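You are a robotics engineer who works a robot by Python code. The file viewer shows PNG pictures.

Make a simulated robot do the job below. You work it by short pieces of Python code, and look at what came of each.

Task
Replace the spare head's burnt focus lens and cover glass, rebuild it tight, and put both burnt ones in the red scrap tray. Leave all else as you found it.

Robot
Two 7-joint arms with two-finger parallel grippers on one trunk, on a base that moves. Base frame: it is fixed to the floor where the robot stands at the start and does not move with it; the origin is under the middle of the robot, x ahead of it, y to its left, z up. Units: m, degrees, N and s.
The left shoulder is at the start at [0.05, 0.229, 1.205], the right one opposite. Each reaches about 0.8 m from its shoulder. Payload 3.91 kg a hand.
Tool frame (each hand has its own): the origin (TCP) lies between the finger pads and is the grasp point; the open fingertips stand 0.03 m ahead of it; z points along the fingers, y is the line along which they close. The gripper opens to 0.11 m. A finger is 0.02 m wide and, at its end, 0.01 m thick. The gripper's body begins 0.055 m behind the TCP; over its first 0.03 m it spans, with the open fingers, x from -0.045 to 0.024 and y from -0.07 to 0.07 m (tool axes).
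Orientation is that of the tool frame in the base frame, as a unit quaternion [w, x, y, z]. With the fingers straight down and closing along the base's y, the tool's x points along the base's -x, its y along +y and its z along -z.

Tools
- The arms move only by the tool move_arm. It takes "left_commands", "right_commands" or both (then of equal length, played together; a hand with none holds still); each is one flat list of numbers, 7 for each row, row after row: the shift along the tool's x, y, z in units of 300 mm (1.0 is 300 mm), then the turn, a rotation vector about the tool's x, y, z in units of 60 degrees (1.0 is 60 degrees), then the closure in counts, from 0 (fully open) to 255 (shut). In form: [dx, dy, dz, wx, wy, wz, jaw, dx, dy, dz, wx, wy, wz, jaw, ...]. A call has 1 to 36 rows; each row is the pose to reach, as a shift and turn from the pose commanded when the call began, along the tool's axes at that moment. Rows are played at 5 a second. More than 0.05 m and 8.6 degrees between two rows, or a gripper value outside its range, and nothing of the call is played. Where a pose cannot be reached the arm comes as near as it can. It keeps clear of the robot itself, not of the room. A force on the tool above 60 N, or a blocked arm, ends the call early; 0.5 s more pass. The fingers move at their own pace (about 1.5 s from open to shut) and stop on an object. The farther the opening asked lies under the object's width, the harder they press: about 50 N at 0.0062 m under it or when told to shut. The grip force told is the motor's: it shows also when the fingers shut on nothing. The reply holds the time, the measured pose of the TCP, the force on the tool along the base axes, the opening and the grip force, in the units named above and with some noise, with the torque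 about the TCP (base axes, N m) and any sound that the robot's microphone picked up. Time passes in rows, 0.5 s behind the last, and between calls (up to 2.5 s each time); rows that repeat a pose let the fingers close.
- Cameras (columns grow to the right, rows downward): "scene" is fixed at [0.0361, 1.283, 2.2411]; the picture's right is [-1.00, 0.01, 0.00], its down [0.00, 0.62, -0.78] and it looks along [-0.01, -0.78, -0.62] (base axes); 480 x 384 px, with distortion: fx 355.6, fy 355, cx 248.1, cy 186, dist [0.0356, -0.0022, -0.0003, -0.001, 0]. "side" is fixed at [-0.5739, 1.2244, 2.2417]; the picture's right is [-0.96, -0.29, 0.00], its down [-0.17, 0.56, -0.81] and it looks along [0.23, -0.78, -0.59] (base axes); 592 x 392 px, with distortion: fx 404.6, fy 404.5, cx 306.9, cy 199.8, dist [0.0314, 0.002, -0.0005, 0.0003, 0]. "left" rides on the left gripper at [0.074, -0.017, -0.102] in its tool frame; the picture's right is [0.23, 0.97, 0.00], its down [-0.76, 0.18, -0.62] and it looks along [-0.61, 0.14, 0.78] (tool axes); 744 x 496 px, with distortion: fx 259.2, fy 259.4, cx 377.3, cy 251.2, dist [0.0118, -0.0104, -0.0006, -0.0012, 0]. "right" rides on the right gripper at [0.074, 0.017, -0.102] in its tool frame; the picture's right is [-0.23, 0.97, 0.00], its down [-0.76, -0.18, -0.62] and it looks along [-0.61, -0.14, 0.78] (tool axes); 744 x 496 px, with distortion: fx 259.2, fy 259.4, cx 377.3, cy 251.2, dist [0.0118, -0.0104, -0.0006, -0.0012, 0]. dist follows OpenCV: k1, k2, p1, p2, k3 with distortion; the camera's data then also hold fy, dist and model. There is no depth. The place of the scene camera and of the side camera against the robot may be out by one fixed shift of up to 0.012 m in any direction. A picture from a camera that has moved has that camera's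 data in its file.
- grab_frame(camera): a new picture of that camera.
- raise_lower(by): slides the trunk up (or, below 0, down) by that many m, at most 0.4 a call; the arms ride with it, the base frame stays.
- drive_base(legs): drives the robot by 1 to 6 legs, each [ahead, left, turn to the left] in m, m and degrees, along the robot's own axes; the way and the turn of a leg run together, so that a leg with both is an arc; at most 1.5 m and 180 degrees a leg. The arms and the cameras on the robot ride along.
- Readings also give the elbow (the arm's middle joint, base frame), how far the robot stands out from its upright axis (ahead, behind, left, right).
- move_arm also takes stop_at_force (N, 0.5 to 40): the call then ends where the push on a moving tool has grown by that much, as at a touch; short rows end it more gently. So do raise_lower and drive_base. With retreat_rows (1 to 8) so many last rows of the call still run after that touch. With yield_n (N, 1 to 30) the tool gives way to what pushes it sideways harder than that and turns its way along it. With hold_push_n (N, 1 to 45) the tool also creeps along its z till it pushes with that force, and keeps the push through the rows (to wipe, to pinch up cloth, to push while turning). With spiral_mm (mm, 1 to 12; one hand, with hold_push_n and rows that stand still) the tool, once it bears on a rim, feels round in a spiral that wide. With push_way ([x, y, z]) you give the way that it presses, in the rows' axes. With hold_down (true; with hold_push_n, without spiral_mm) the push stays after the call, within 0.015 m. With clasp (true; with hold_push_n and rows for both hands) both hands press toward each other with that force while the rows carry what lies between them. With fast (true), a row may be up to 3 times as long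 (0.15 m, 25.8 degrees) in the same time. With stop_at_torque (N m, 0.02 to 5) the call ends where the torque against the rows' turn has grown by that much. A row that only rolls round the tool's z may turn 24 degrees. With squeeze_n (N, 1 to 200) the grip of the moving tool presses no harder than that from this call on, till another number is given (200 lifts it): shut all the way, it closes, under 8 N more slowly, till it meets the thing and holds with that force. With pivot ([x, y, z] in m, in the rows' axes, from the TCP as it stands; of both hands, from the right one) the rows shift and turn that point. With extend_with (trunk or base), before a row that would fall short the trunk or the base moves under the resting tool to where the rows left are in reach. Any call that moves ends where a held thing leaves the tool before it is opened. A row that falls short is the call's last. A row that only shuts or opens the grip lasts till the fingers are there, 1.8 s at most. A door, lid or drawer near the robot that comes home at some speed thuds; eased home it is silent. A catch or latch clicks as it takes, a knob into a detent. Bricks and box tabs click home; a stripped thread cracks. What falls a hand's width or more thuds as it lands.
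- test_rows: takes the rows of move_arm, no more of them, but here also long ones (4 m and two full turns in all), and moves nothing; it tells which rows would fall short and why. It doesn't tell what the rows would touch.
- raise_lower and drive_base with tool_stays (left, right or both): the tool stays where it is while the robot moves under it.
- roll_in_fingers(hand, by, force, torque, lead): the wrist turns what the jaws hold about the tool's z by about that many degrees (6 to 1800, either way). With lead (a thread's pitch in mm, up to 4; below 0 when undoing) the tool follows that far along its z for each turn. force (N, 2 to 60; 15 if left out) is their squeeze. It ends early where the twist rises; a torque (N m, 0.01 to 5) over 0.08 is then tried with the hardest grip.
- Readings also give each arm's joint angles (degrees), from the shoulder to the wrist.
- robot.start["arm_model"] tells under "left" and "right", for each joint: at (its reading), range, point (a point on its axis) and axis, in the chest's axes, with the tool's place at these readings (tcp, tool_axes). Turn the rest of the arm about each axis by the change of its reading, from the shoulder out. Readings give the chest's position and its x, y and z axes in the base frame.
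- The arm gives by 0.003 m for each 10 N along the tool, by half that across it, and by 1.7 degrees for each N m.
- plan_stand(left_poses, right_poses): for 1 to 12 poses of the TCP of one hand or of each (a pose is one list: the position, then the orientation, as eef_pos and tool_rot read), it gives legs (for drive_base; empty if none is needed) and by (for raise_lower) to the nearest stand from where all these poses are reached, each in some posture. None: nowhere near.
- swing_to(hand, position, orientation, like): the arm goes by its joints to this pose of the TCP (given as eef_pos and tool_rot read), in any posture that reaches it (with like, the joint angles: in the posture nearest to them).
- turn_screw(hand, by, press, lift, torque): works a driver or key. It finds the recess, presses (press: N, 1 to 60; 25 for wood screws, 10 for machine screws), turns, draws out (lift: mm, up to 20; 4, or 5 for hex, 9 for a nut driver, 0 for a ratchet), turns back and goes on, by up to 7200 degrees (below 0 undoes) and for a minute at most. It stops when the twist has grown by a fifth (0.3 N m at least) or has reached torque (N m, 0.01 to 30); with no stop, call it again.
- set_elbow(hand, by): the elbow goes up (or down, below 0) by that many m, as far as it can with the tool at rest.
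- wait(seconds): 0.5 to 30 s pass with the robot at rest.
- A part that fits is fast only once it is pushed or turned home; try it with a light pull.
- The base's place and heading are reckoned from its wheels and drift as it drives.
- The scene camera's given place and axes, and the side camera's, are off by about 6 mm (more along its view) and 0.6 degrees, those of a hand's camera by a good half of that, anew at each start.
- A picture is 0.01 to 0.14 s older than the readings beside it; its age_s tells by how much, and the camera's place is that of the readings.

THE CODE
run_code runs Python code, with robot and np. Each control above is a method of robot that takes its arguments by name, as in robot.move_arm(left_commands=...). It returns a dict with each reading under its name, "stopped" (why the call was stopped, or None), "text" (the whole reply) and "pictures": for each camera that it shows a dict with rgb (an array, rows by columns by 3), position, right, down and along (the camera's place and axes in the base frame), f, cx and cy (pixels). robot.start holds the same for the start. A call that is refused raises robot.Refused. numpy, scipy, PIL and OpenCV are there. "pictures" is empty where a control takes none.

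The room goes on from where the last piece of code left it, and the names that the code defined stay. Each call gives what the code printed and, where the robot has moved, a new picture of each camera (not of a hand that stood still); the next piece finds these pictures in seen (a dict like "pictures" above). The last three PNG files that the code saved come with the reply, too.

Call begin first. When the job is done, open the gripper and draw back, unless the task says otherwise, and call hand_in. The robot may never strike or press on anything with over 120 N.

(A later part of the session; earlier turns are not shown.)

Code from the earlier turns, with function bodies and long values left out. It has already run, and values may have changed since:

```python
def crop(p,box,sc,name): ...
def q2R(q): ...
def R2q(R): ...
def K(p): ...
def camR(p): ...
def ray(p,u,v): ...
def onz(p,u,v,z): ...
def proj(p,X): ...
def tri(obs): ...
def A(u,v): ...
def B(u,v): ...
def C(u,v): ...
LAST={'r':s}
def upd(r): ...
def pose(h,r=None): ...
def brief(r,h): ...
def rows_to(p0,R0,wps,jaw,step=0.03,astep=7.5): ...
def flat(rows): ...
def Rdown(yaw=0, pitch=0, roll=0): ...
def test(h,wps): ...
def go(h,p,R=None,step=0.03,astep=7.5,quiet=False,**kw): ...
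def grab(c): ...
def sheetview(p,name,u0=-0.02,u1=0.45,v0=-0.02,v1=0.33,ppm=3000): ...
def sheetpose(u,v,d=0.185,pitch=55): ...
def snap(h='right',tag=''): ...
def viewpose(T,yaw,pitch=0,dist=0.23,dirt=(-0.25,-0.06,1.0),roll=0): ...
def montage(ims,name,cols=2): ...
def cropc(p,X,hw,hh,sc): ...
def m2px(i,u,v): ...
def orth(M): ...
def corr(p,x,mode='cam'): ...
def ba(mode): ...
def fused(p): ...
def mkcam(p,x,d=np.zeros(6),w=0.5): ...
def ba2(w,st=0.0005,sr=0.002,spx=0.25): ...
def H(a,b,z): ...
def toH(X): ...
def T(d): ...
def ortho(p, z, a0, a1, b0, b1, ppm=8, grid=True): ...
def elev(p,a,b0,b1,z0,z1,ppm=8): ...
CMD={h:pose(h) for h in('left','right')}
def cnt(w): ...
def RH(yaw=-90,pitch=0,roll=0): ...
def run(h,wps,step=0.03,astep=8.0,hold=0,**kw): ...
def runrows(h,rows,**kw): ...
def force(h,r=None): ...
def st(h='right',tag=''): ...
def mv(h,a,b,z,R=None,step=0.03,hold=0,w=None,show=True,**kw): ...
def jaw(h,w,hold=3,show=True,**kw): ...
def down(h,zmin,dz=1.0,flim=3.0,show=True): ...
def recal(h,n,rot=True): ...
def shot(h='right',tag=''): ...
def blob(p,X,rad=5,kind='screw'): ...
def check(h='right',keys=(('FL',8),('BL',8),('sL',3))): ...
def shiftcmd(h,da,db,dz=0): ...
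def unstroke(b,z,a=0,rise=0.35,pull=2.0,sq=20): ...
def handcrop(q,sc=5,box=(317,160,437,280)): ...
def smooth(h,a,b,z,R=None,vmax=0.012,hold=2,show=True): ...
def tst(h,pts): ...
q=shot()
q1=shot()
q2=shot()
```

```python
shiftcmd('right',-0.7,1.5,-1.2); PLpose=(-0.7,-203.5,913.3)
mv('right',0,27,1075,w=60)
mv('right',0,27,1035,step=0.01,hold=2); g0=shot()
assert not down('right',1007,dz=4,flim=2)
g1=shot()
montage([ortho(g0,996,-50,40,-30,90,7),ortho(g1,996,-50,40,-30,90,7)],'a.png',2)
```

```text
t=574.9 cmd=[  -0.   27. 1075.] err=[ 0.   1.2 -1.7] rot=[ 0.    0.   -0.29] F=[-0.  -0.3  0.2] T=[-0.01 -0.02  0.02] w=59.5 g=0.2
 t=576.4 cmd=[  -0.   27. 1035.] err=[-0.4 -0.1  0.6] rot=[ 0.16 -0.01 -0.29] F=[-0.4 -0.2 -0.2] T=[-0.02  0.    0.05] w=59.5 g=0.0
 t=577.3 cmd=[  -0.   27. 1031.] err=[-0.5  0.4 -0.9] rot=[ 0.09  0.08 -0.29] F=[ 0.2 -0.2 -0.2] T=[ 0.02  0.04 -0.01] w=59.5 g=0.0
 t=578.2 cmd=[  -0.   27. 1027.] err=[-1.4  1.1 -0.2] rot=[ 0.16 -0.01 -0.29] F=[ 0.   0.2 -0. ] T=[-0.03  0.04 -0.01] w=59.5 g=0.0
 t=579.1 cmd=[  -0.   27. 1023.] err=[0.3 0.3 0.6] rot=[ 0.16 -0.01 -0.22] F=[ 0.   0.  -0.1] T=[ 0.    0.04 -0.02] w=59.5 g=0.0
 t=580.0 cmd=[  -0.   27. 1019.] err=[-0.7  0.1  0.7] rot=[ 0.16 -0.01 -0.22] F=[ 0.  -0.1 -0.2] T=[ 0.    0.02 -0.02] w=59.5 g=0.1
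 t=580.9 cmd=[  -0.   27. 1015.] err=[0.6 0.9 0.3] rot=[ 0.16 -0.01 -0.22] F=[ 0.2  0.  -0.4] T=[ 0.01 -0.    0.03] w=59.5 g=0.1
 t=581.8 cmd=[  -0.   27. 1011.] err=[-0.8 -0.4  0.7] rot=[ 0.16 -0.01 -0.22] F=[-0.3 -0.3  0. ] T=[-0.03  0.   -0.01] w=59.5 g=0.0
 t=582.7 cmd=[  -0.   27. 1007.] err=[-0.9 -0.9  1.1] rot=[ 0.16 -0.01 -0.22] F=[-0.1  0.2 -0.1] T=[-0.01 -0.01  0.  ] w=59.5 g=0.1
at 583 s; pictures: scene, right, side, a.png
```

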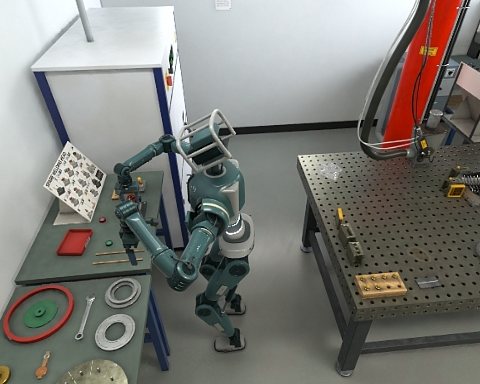

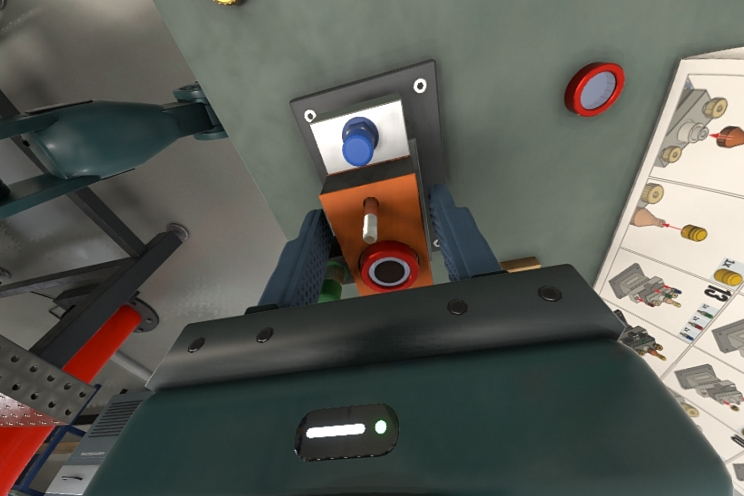

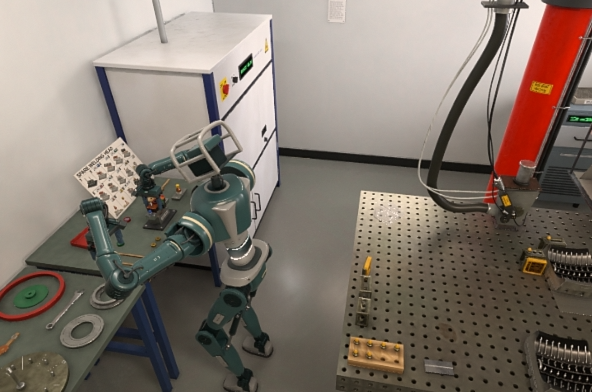

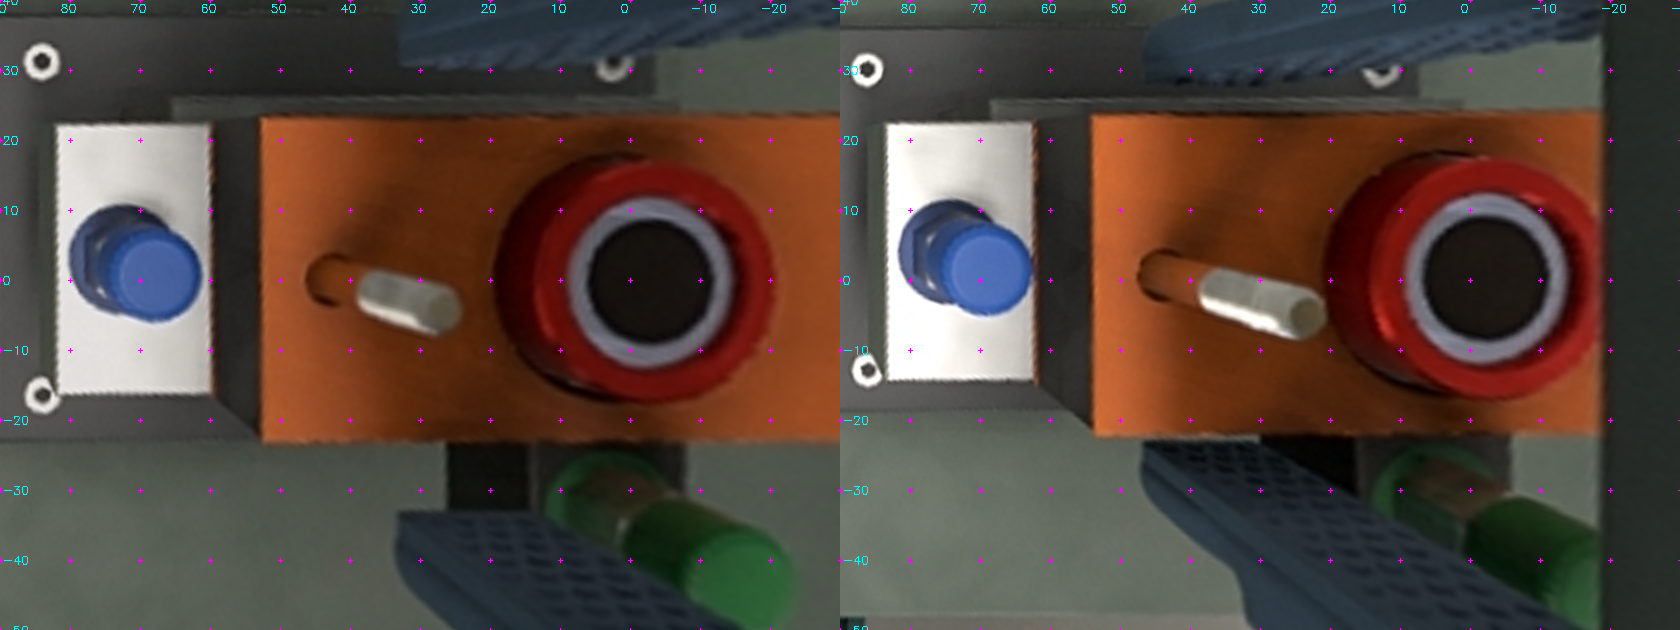

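```python
jaw('right',0,hold=4,squeeze_n=50)
ZG=1007
GB={0:shot()}
for dz in (2,4,7,10,14,18):
    mv('right',0,27,ZG+dz,hold=3)
    GB[dz]=shot()
    if force('right')[2]<-10: break
montage([handcrop(GB[k],4,(290,90,470,300)) for k in (0,dz)],'a.png',2)
```

```text
jaw t=584.3 cmd=[  -0.   27. 1007.] err=[-0.4 -0.7  1. ] rot=[ 0.15 -0.17 -0.22] F=[0.5 0.  0.4] T=[ 0.04  0.02 -0.03] w=47.8 g=49.8
 t=585.2 cmd=[  -0.   27. 1009.] err=[-0.4 -0.8 -0.9] rot=[ 0.15 -0.17 -0.22] F=[ 0.   0.7 -4.4] T=[ 0.04 -0.01  0.  ] w=47.8 g=49.5
 t=586.1 cmd=[  -0.   27. 1011.] err=[-1.1 -0.3 -1.2] rot=[ 0.31 -0.34 -0.22] F=[ 0.2  0.3 -4.2] T=[ 0.14 -0.01  0.02] w=47.8 g=49.9
 t=587.0 cmd=[  -0.   27. 1014.] err=[-0.6  0.  -1.4] rot=[ 0.4  -0.1  -0.22] F=[-0.3  0.1 -3.9] T=[ 0.12 -0.01 -0.01] w=47.8 g=50.0
 t=587.9 cmd=[  -0.   27. 1017.] err=[-0.7  0.1 -1.9] rot=[ 0.4  -0.1  -0.22] F=[ 0.3 -0.  -3.7] T=[ 0.09 -0.04  0.01] w=47.8 g=50.2
 t=588.8 cmd=[  -0.   27. 1021.] err=[-0.6 -0.8  0.4] rot=[ 0.23 -0.26 -0.13] F=[ 0.4 -0.  -4.2] T=[ 0.13 -0.04  0.07] w=47.8 g=50.5
 t=589.7 cmd=[  -0.   27. 1025.] err=[-1.1  0.7  0.5] rot=[ 0.08 -0.09 -0.29] F=[ 0.1 -0.4 -3.7] T=[ 0.16 -0.03 -0.02] w=47.8 g=50.0
at 590 s; pictures: scene, right, side, a.png
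```

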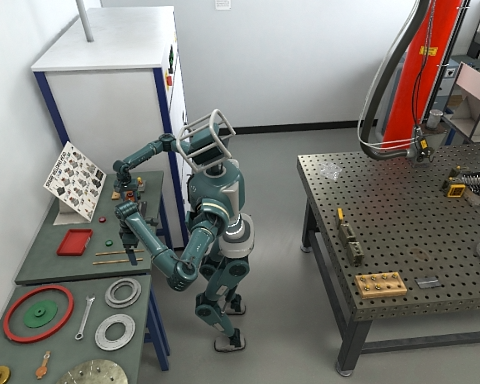

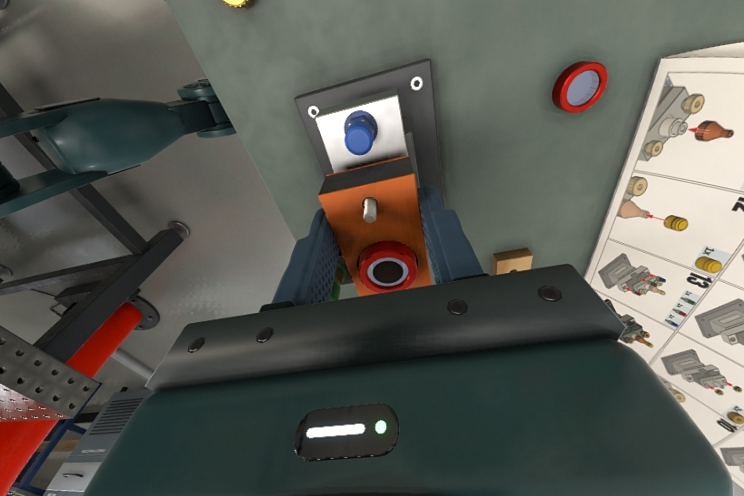

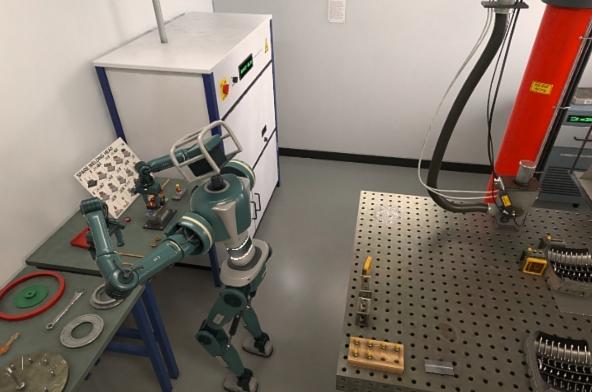

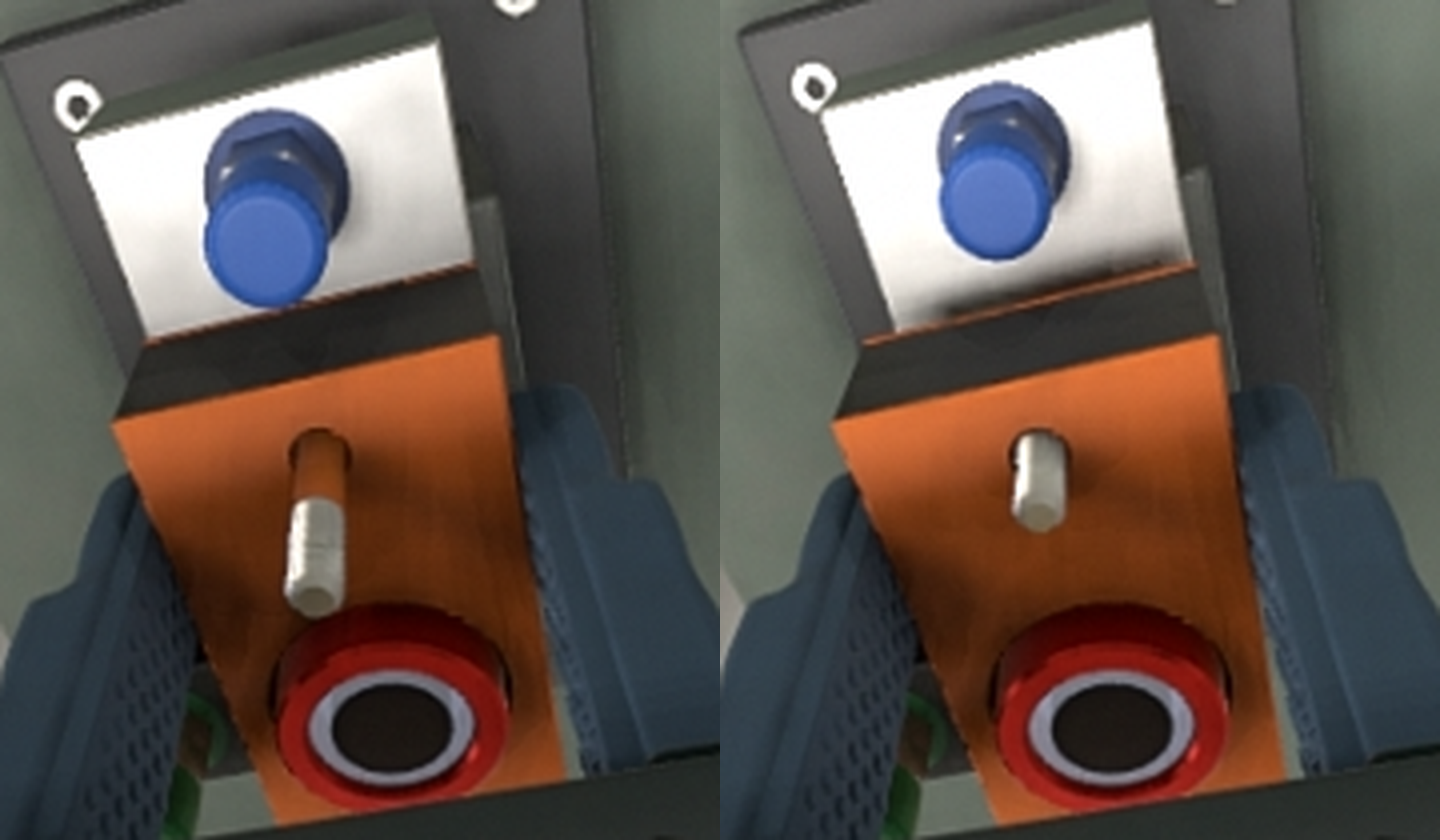

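```python
for z in (1021,1017,1013,1010,1008,1006.5):
    mv('right',0,27,z,hold=2,step=0.004)
jaw('right',58)
mv('right',0,27,1011,hold=2)
jaw('right',0,hold=4,squeeze_n=50)
ZG=1011
GB={0:shot()}
for dz in (2,4,7,10,14,18):
    mv('right',0,27,ZG+dz,hold=3)
    GB[dz]=shot()
    if force('right')[2]<-10: break
montage([handcrop(GB[k],4,(290,90,470,300)) for k in (0,dz)],'a.png',2)
```

```text
t=590.6 cmd=[  -0.   27. 1021.] err=[-0.2  0.3 -1. ] rot=[ 0.09  0.08 -0.29] F=[-0.2 -0.1 -3.8] T=[ 0.1  -0.03  0.  ] w=47.8 g=49.9
 t=591.5 cmd=[  -0.   27. 1017.] err=[ 0.9 -0.  -0.1] rot=[ 0.09  0.08 -0.29] F=[ 0.3  0.2 -3.8] T=[ 0.1  -0.02 -0.03] w=47.8 g=50.0
 t=592.4 cmd=[  -0.   27. 1013.] err=[-1.1  0.8  0.8] rot=[-0.09 -0.08 -0.22] F=[ 1.7 -0.8 -4.1] T=[ 0.05 -0.07  0.03] w=47.8 g=50.0
 t=593.1 cmd=[  -0.   27. 1010.] err=[-0.6 -0.1  1.4] rot=[ 0.07 -0.25 -0.29] F=[ 2.6 -0.4 -3. ] T=[ 0.08 -0.04  0.02] w=47.8 g=49.4
 t=593.8 cmd=[  -0.   27. 1008.] err=[ 0.1 -0.9  0.6] rot=[-0.25 -0.07 -0.13] F=[ 2.1 -2.4 -2.7] T=[ 0.06 -0.09  0.04] w=47.8 g=49.9
 t=594.5 cmd=[  -0.    27.  1006.5] err=[-0.1  0.3  0.9] rot=[-0.09 -0.08 -0.13] F=[ 2.4 -0.5 -2.2] T=[ 0.09 -0.04  0.05] w=47.8 g=50.0
jaw t=595.7 cmd=[  -0.    27.  1006.5] err=[-1.5  0.   0.5] rot=[-0.09 -0.08 -0.13] F=[ 0.8 -0.  -0.3] T=[0.02 0.04 0.01] w=57.9 g=0.1
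 t=596.4 cmd=[  -0.   27. 1011.] err=[-0.7  1.3 -0.2] rot=[-0.09 -0.08 -0.13] F=[-0.2 -0.2 -0.2] T=[-0.02  0.    0.  ] w=57.9 g=0.2
jaw t=598.0 cmd=[  -0.   27. 1011.] err=[-1.  -0.3  0.6] rot=[-0.09 -0.24 -0.13] F=[ 1.8 -0.1 -0.1] T=[-0.02 -0.01  0.02] w=47.8 g=49.9
 t=598.9 cmd=[  -0.   27. 1013.] err=[-1.  -0.3 -1.4] rot=[-0.09 -0.24 -0.13] F=[ 2.8 -2.  -3.6] T=[ 0.06 -0.03  0.02] w=47.8 g=49.8
 t=599.8 cmd=[  -0.   27. 1015.] err=[-0.1  0.7 -3.3] rot=[ 0.24 -0.09 -0.13] F=[ 3.2 -0.1 -5.4] T=[ 0.07 -0.06  0.01] w=47.8 g=50.0
 t=600.7 cmd=[  -0.   27. 1018.] err=[-0.8  0.5 -2.6] rot=[ 0.24 -0.09 -0.29] F=[ 1.  -0.8 -4.3] T=[ 0.13 -0.02 -0.01] w=47.8 g=49.9
 t=601.7 cmd=[  -0.   27. 1021.] err=[-0.1  0.4 -0.8] rot=[ 0.24 -0.09 -0.13] F=[ 0.2 -0.2 -4. ] T=[ 0.09 -0.02  0.01] w=47.8 g=50.0
 t=602.6 cmd=[  -0.   27. 1025.] err=[-0.1  0.9 -0.9] rot=[ 0.24 -0.09 -0.13] F=[-0.2  0.  -3.7] T=[ 0.12 -0.01 -0.05] w=47.8 g=49.6
 t=603.5 cmd=[  -0.   27. 1029.] err=[-0.9  0.4 -0.8] rot=[ 0.23 -0.26 -0.29] F=[ 1.3  1.2 -4.2] T=[ 0.17 -0.05 -0.02] w=47.8 g=49.8
at 604 s; pictures: scene, right, side, a.png
```

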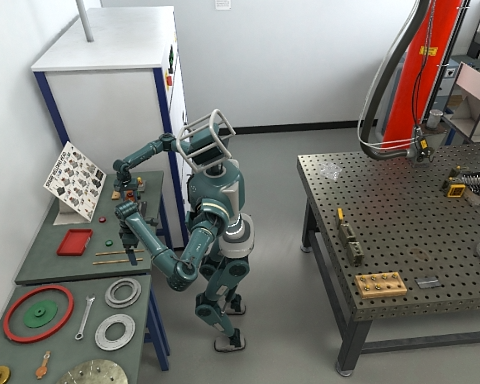

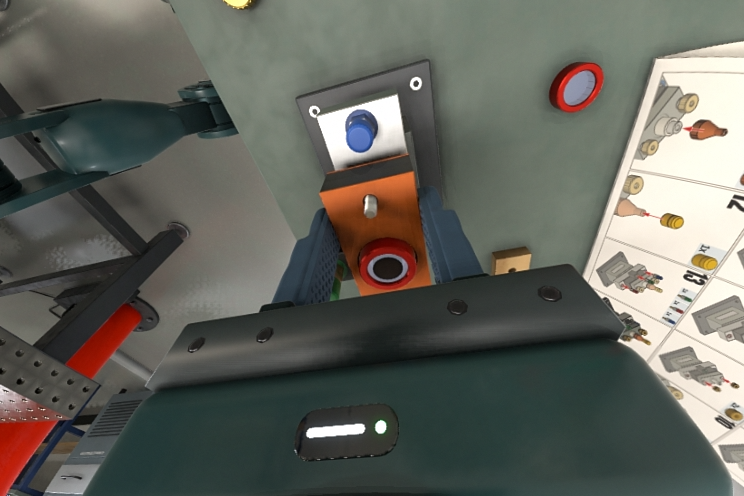

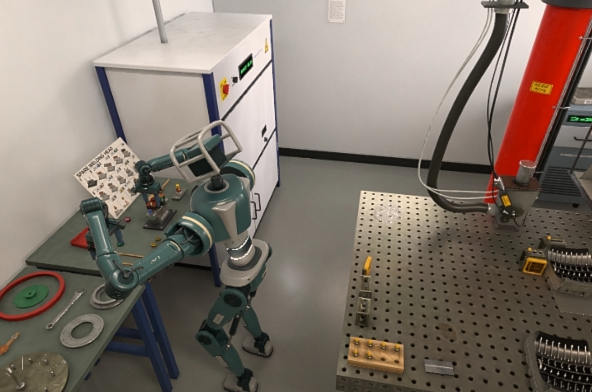

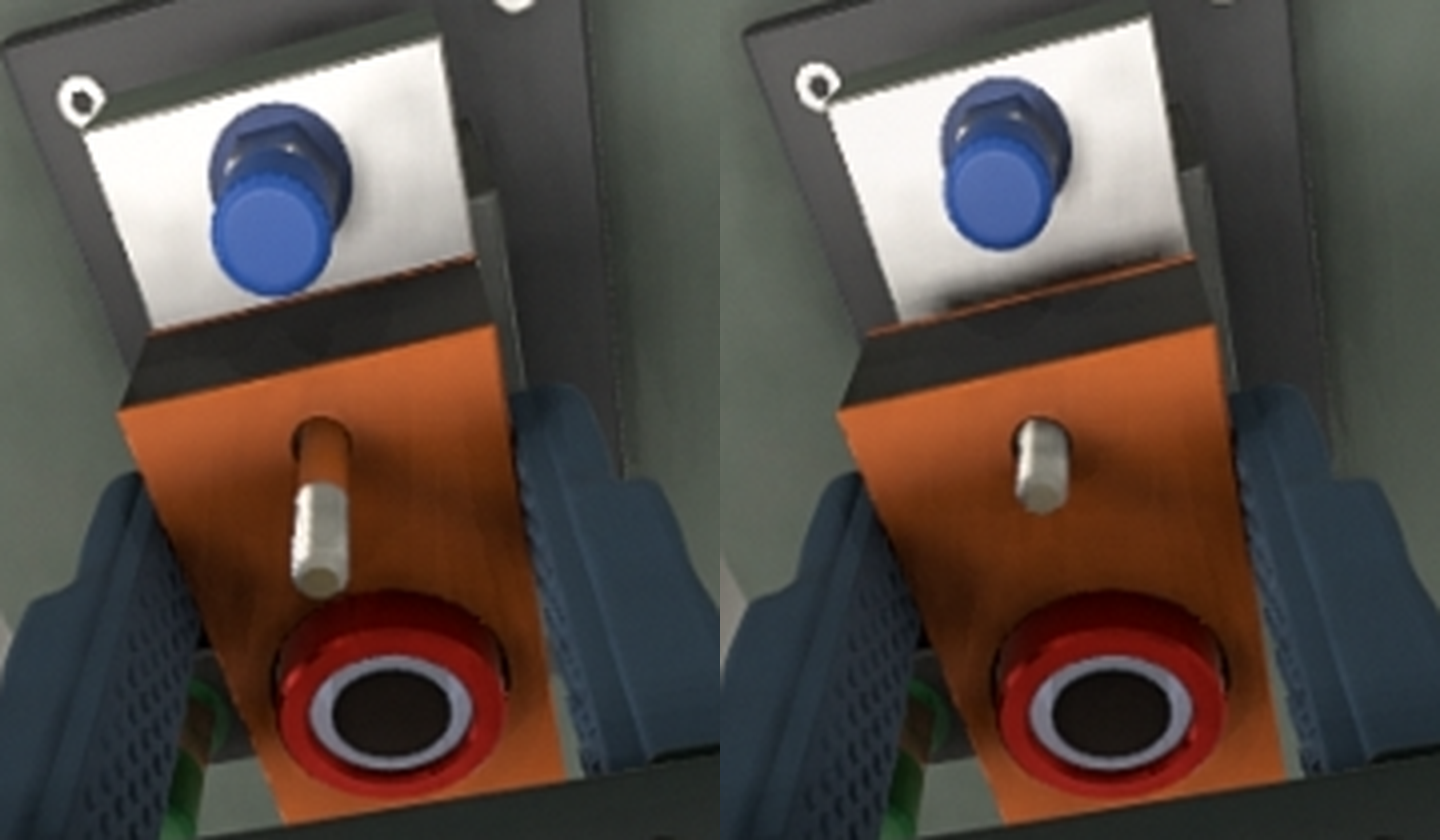

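```python
for dz in (24,30,36):
    mv('right',0,27,ZG+dz,hold=3,step=0.004); GB[dz]=shot()
upd(robot.wait(seconds=30)); w1=shot()
run('right',[(H(0,27,ZG+z),CMD['right'][1]) for z in (22,36,22,36,22,36)],step=0.03,hold=3); st()
upd(robot.wait(seconds=30)); w2=shot()
montage([handcrop(q,3.3,(290,70,470,300)) for q in (GB[36],w1,w2)],'a.png',3)
```

```text
t=604.6 cmd=[  -0.   27. 1035.] err=[-1.2 -0.6 -0.3] rot=[ 0.23 -0.26 -0.13] F=[ 2.5 -0.1 -4.9] T=[ 0.13 -0.06  0.01] w=47.8 g=50.0
 t=605.7 cmd=[  -0.   27. 1041.] err=[-0.1  1.  -1.9] rot=[ 0.24 -0.09 -0.13] F=[ 0.1  0.  -3.9] T=[ 0.14 -0.01  0.05] w=47.8 g=50.5
 t=606.8 cmd=[  -0.   27. 1047.] err=[-0.7  0.9 -1.3] rot=[ 0.23 -0.26 -0.13] F=[ 1.8 -0.1 -3.8] T=[ 0.14 -0.1  -0.01] w=47.8 g=49.5
 t=638.7 cmd=[  -0.   27. 1047.] err=[-0.8  0.6 -1.2] rot=[ 0.23 -0.26 -0.13] F=[ 2.1  0.1 -3.9] T=[ 0.1  -0.1  -0.01] w=47.8 g=50.4
at 669 s; pictures: scene, right, side, a.png
```

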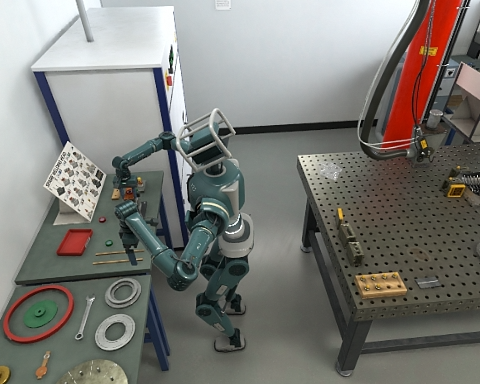

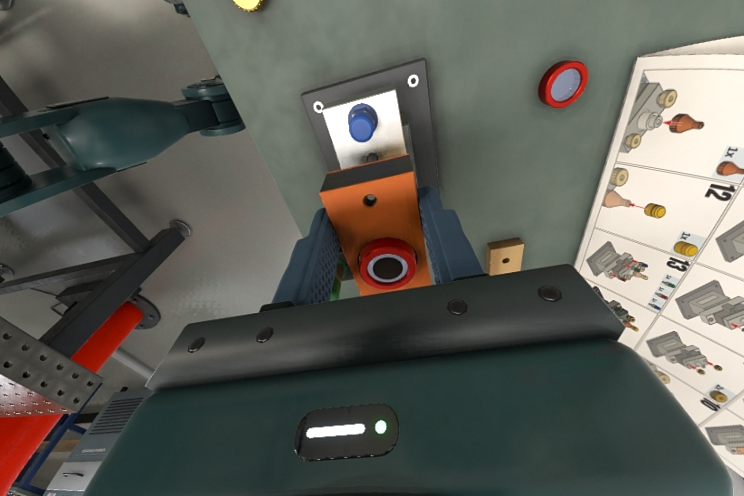

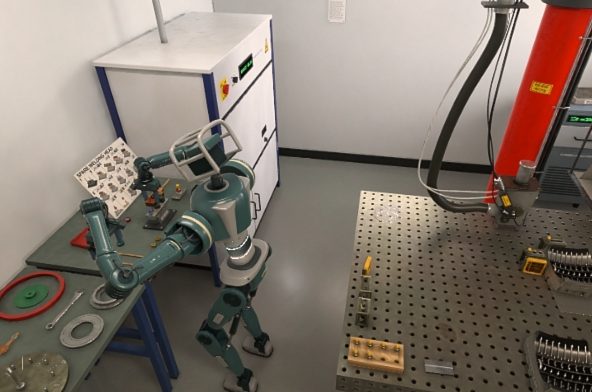

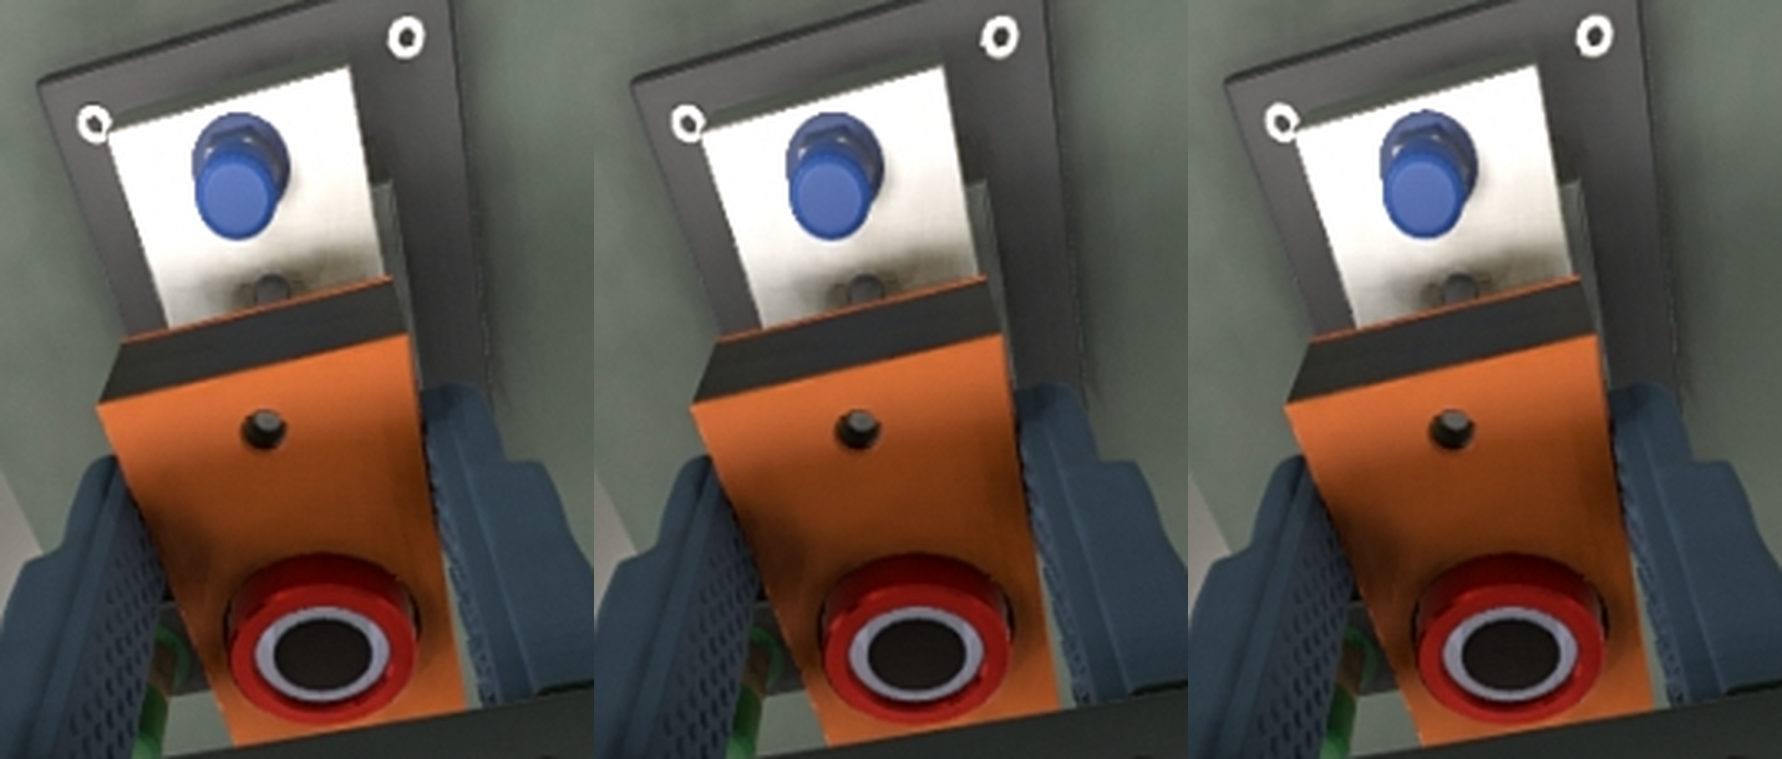

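```python
for dz in (42,48,52,55,58,61,64,68,75):
    mv('right',0,27,ZG+dz,hold=3,step=0.004); GB[dz]=shot()
    if force('right')[2]<-9: raise RuntimeError
smooth('right',0,-25,1090,vmax=0.008)
q=shot()
montage([handcrop(GB[61],4,(280,40,480,300)),handcrop(q,4,(280,10,480,270))],'a.png',2)
```

```text
t=669.8 cmd=[  -0.   27. 1053.] err=[-0.   0.2 -0.2] rot=[ 0.24 -0.09 -0.13] F=[ 0.1 -0.1 -3.9] T=[0.1  0.02 0.  ] w=47.8 g=49.9
 t=670.9 cmd=[  -0.   27. 1059.] err=[-1.5 -0.1  0.1] rot=[ 0.24 -0.09 -0.13] F=[-0.1 -0.2 -4.2] T=[ 0.09  0.   -0.01] w=47.8 g=49.9
 t=672.0 cmd=[  -0.   27. 1063.] err=[-0.6 -0.8 -0.7] rot=[ 0.24 -0.09 -0.13] F=[ 0.2 -0.4 -4. ] T=[ 0.1  -0.02  0.04] w=47.8 g=50.3
 t=672.9 cmd=[  -0.   27. 1066.] err=[-1.4  1.  -0.7] rot=[ 0.24 -0.09 -0.13] F=[-0.2  0.  -4.2] T=[ 0.17 -0.04 -0.02] w=47.8 g=50.2
 t=673.8 cmd=[  -0.   27. 1069.] err=[0.2 0.7 0. ] rot=[ 0.24 -0.09 -0.13] F=[-0.1 -0.  -4. ] T=[0.11 0.02 0.01] w=47.8 g=49.7
 t=674.7 cmd=[  -0.   27. 1072.] err=[-0.3  1.1  0.2] rot=[ 0.24 -0.09 -0.13] F=[ 0.3  0.3 -4.1] T=[ 0.12 -0.03 -0.01] w=47.8 g=49.6
 t=675.6 cmd=[  -0.   27. 1075.] err=[-1.  -0.4  0. ] rot=[ 0.24 -0.09 -0.13] F=[ 0.1 -0.4 -3.7] T=[ 0.1  -0.03 -0.01] w=47.8 g=49.3
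 t=676.7 cmd=[  -0.   27. 1079.] err=[-1.4  0.8  0.1] rot=[ 0.24 -0.09 -0.13] F=[-0.2 -0.  -4. ] T=[ 0.09 -0.05  0.04] w=47.8 g=50.1
 t=677.8 cmd=[  -0.   27. 1086.] err=[-1.   0.5  0.5] rot=[ 0.24 -0.09 -0.13] F=[ 0.2  0.6 -4.3] T=[ 0.11 -0.    0.01] w=47.8 g=50.0
 t=680.5 cmd=[  -0.  -25. 1090.] err=[-0.8  0.9 -1.5] rot=[ 0.24 -0.09 -0.13] F=[ 0.2 -0.  -3.8] T=[ 0.13 -0.01  0.01] w=47.8 g=49.9
at 681 s; pictures: scene, right, side, a.png
```

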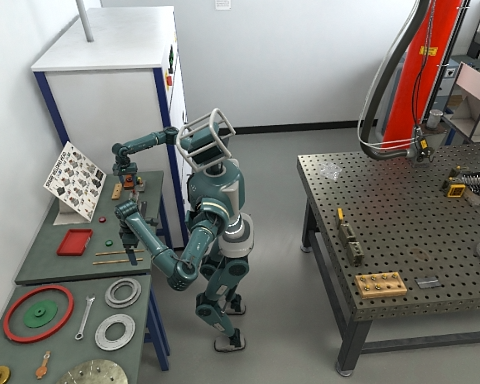

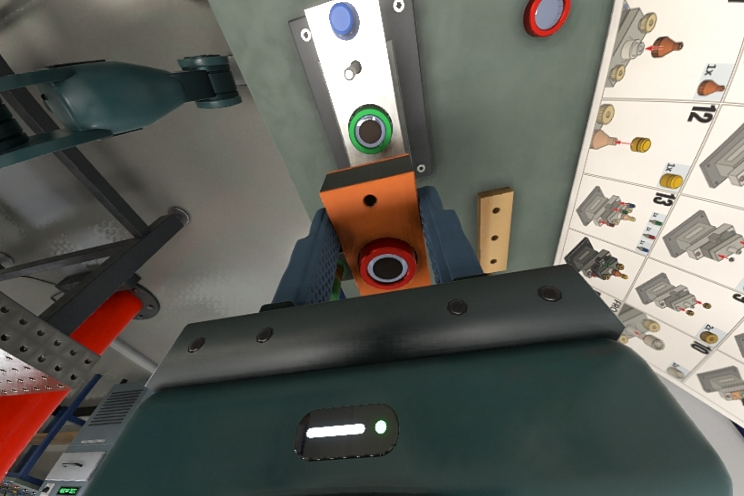

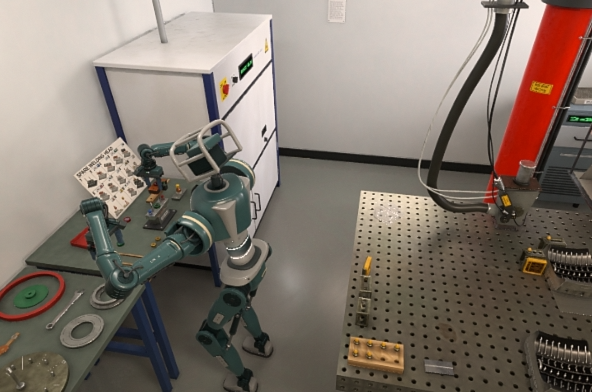

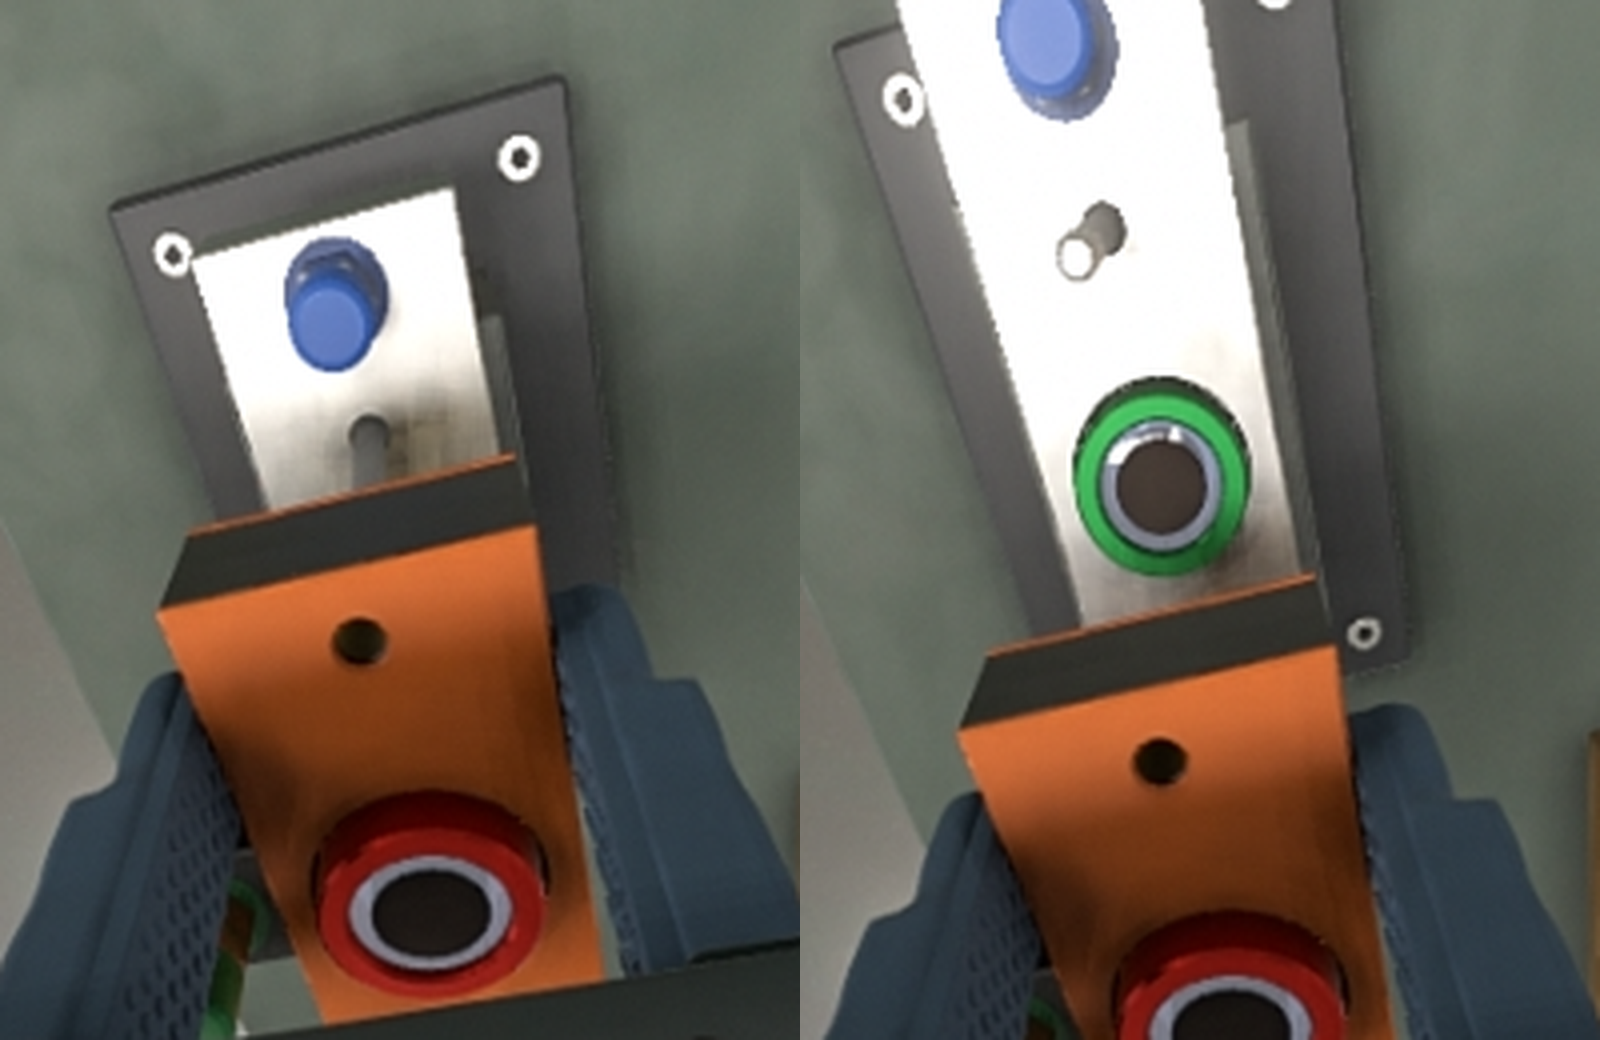

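```python
smooth('right',15,200,1090,vmax=0.012)
smooth('right',15,200,934,vmax=0.012)
assert down('right',916,dz=1.0,flim=3.5,show=False); st()
GBrest=shot();handcrop(GBrest,4,(280,70,480,300)).save('a.png')
```

```text
t=687.0 cmd=[  15.  200. 1090.] err=[ 0.1  0.7 -0.7] rot=[ 0.24 -0.09 -0.13] F=[ 0.6  0.2 -3.9] T=[ 0.09 -0.02 -0.03] w=47.8 g=50.1
 t=691.7 cmd=[ 15. 200. 934.] err=[-1.5  0.7  0.6] rot=[ 0.24 -0.09 -0.13] F=[ 0.2  0.3 -3.7] T=[ 0.08 -0.03 -0.01] w=47.8 g=50.0
 t=705.2 cmd=[ 15. 200. 919.] err=[0.7 0.4 2. ] rot=[-0.16  0.01 -0.13] F=[-0.  -0.   1.9] T=[ 0.13 -0.04  0.  ] w=47.8 g=49.3
at 705 s; pictures: scene, right, side, a.png
```

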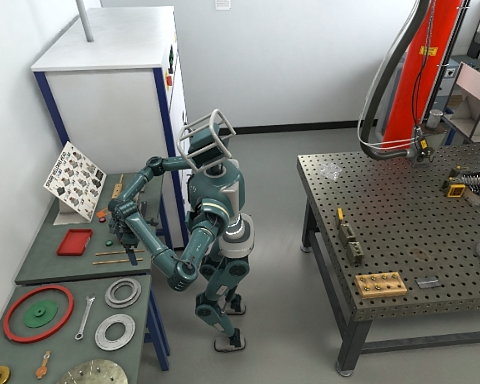

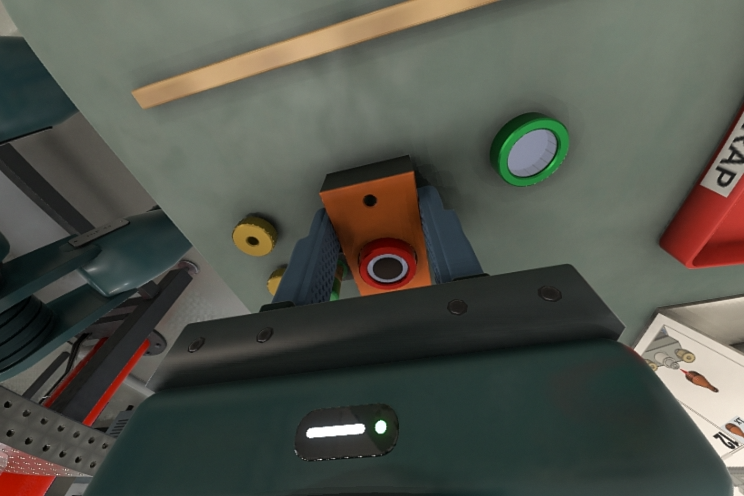

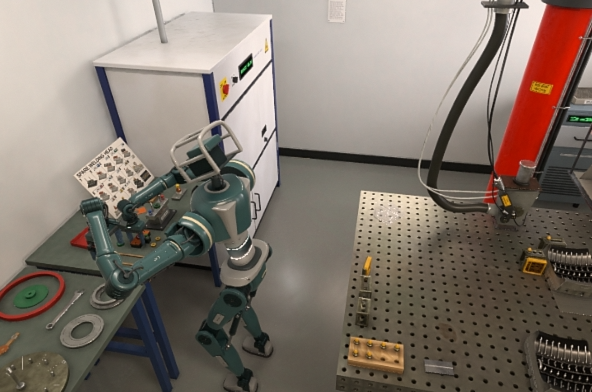

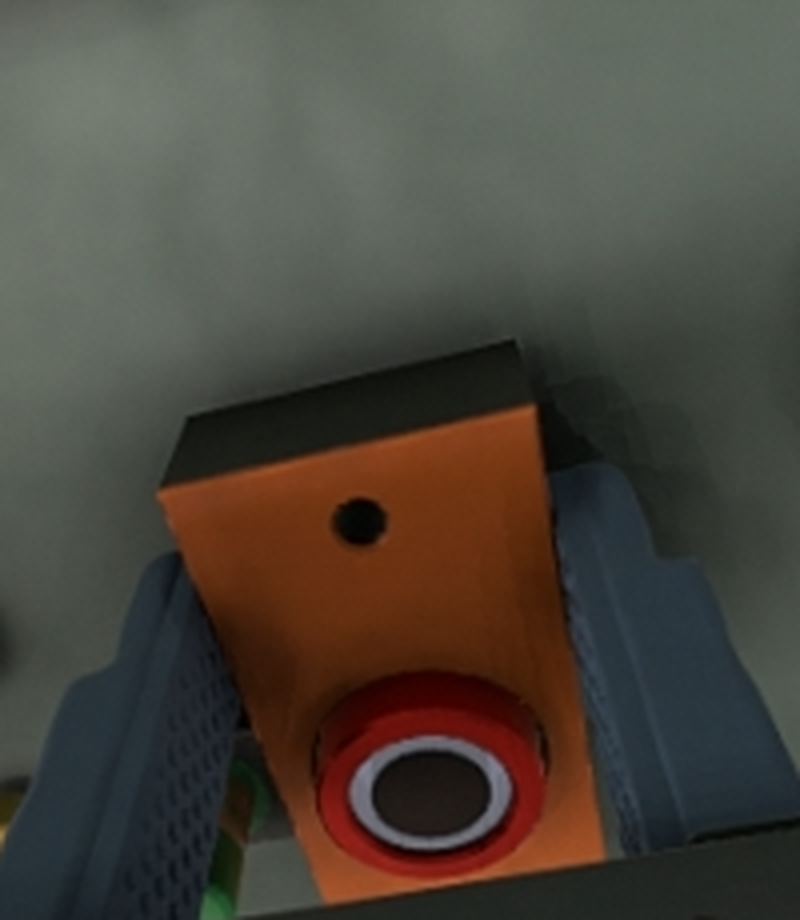

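```python
print(LAST['r']['text'][-300:])
mv('right',15,200,920,hold=2)
GBpose=(15,200,921)
jaw('right',52);jaw('right',60)
GBopen=shot()
mv('right',15,200,1000,step=0.012)
mv('right',15,200,1110)
mv('right',40,40,1130,hold=2); q=shot()
ortho(q,882,-120,260,-120,260,3.2).save('a.png')
crop(robot.grab_frame(camera='scene')['pictures']['scene'],(40,160,180,280),7,'b.png')
```

```text
llow a turn about the tool's z of: [200.0, -140.0]
trunk travel left (down, up): [-0.421, 0.082]
robot x, y, heading: [0.1534, -0.0017, 0.3]
stands out: [0.558, 0.295, 0.594, 0.295]
chest position: [0.152, -0.0004, 1.2004]
chest axes: [[1.0, 0.0037, 0.0002], [-0.0037, 1.0, 0.0], [-0.0002, 0.0, 1.0]]
 t=705.9 cmd=[ 15. 200. 920.] err=[0.6 0.3 1. ] rot=[ 0.    0.   -0.13] F=[-0.  -0.1  0.6] T=[-0.17  0.08 -0.04] w=47.8 g=50.4
jaw t=707.5 cmd=[ 15. 200. 920.] err=[0.6 0.3 1. ] rot=[ 0.    0.   -0.13] F=[ 0.2  0.2 -0.4] T=[0.   0.01 0.  ] w=51.7 g=0.1
jaw t=708.7 cmd=[ 15. 200. 920.] err=[0.6 0.3 1. ] rot=[ 0.    0.   -0.13] F=[ 0.  -0.1 -0.1] T=[0.03 0.01 0.  ] w=59.7 g=0.1
 t=710.7 cmd=[  15.  200. 1000.] err=[-1.   0.3 -0.1] rot=[ 0.    0.   -0.13] F=[-0.1 -0.1  1.1] T=[ 0.02 -0.02  0.01] w=59.7 g=0.0
 t=711.9 cmd=[  15.  200. 1110.] err=[-0.1  1.1 -1.4] rot=[ 0.    0.   -0.13] F=[ 0.1  0.2 -0.2] T=[0.01 0.02 0.  ] w=59.7 g=0.0
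 t=713.7 cmd=[  40.   40. 1130.] err=[-3.2  1.9  1.3] rot=[ 0.    0.   -0.13] F=[ 0.1 -0.  -0.2] T=[-0.07 -0.03 -0.02] w=59.7 g=0.1
at 714 s; pictures: scene, right, side, a.png, b.png
```

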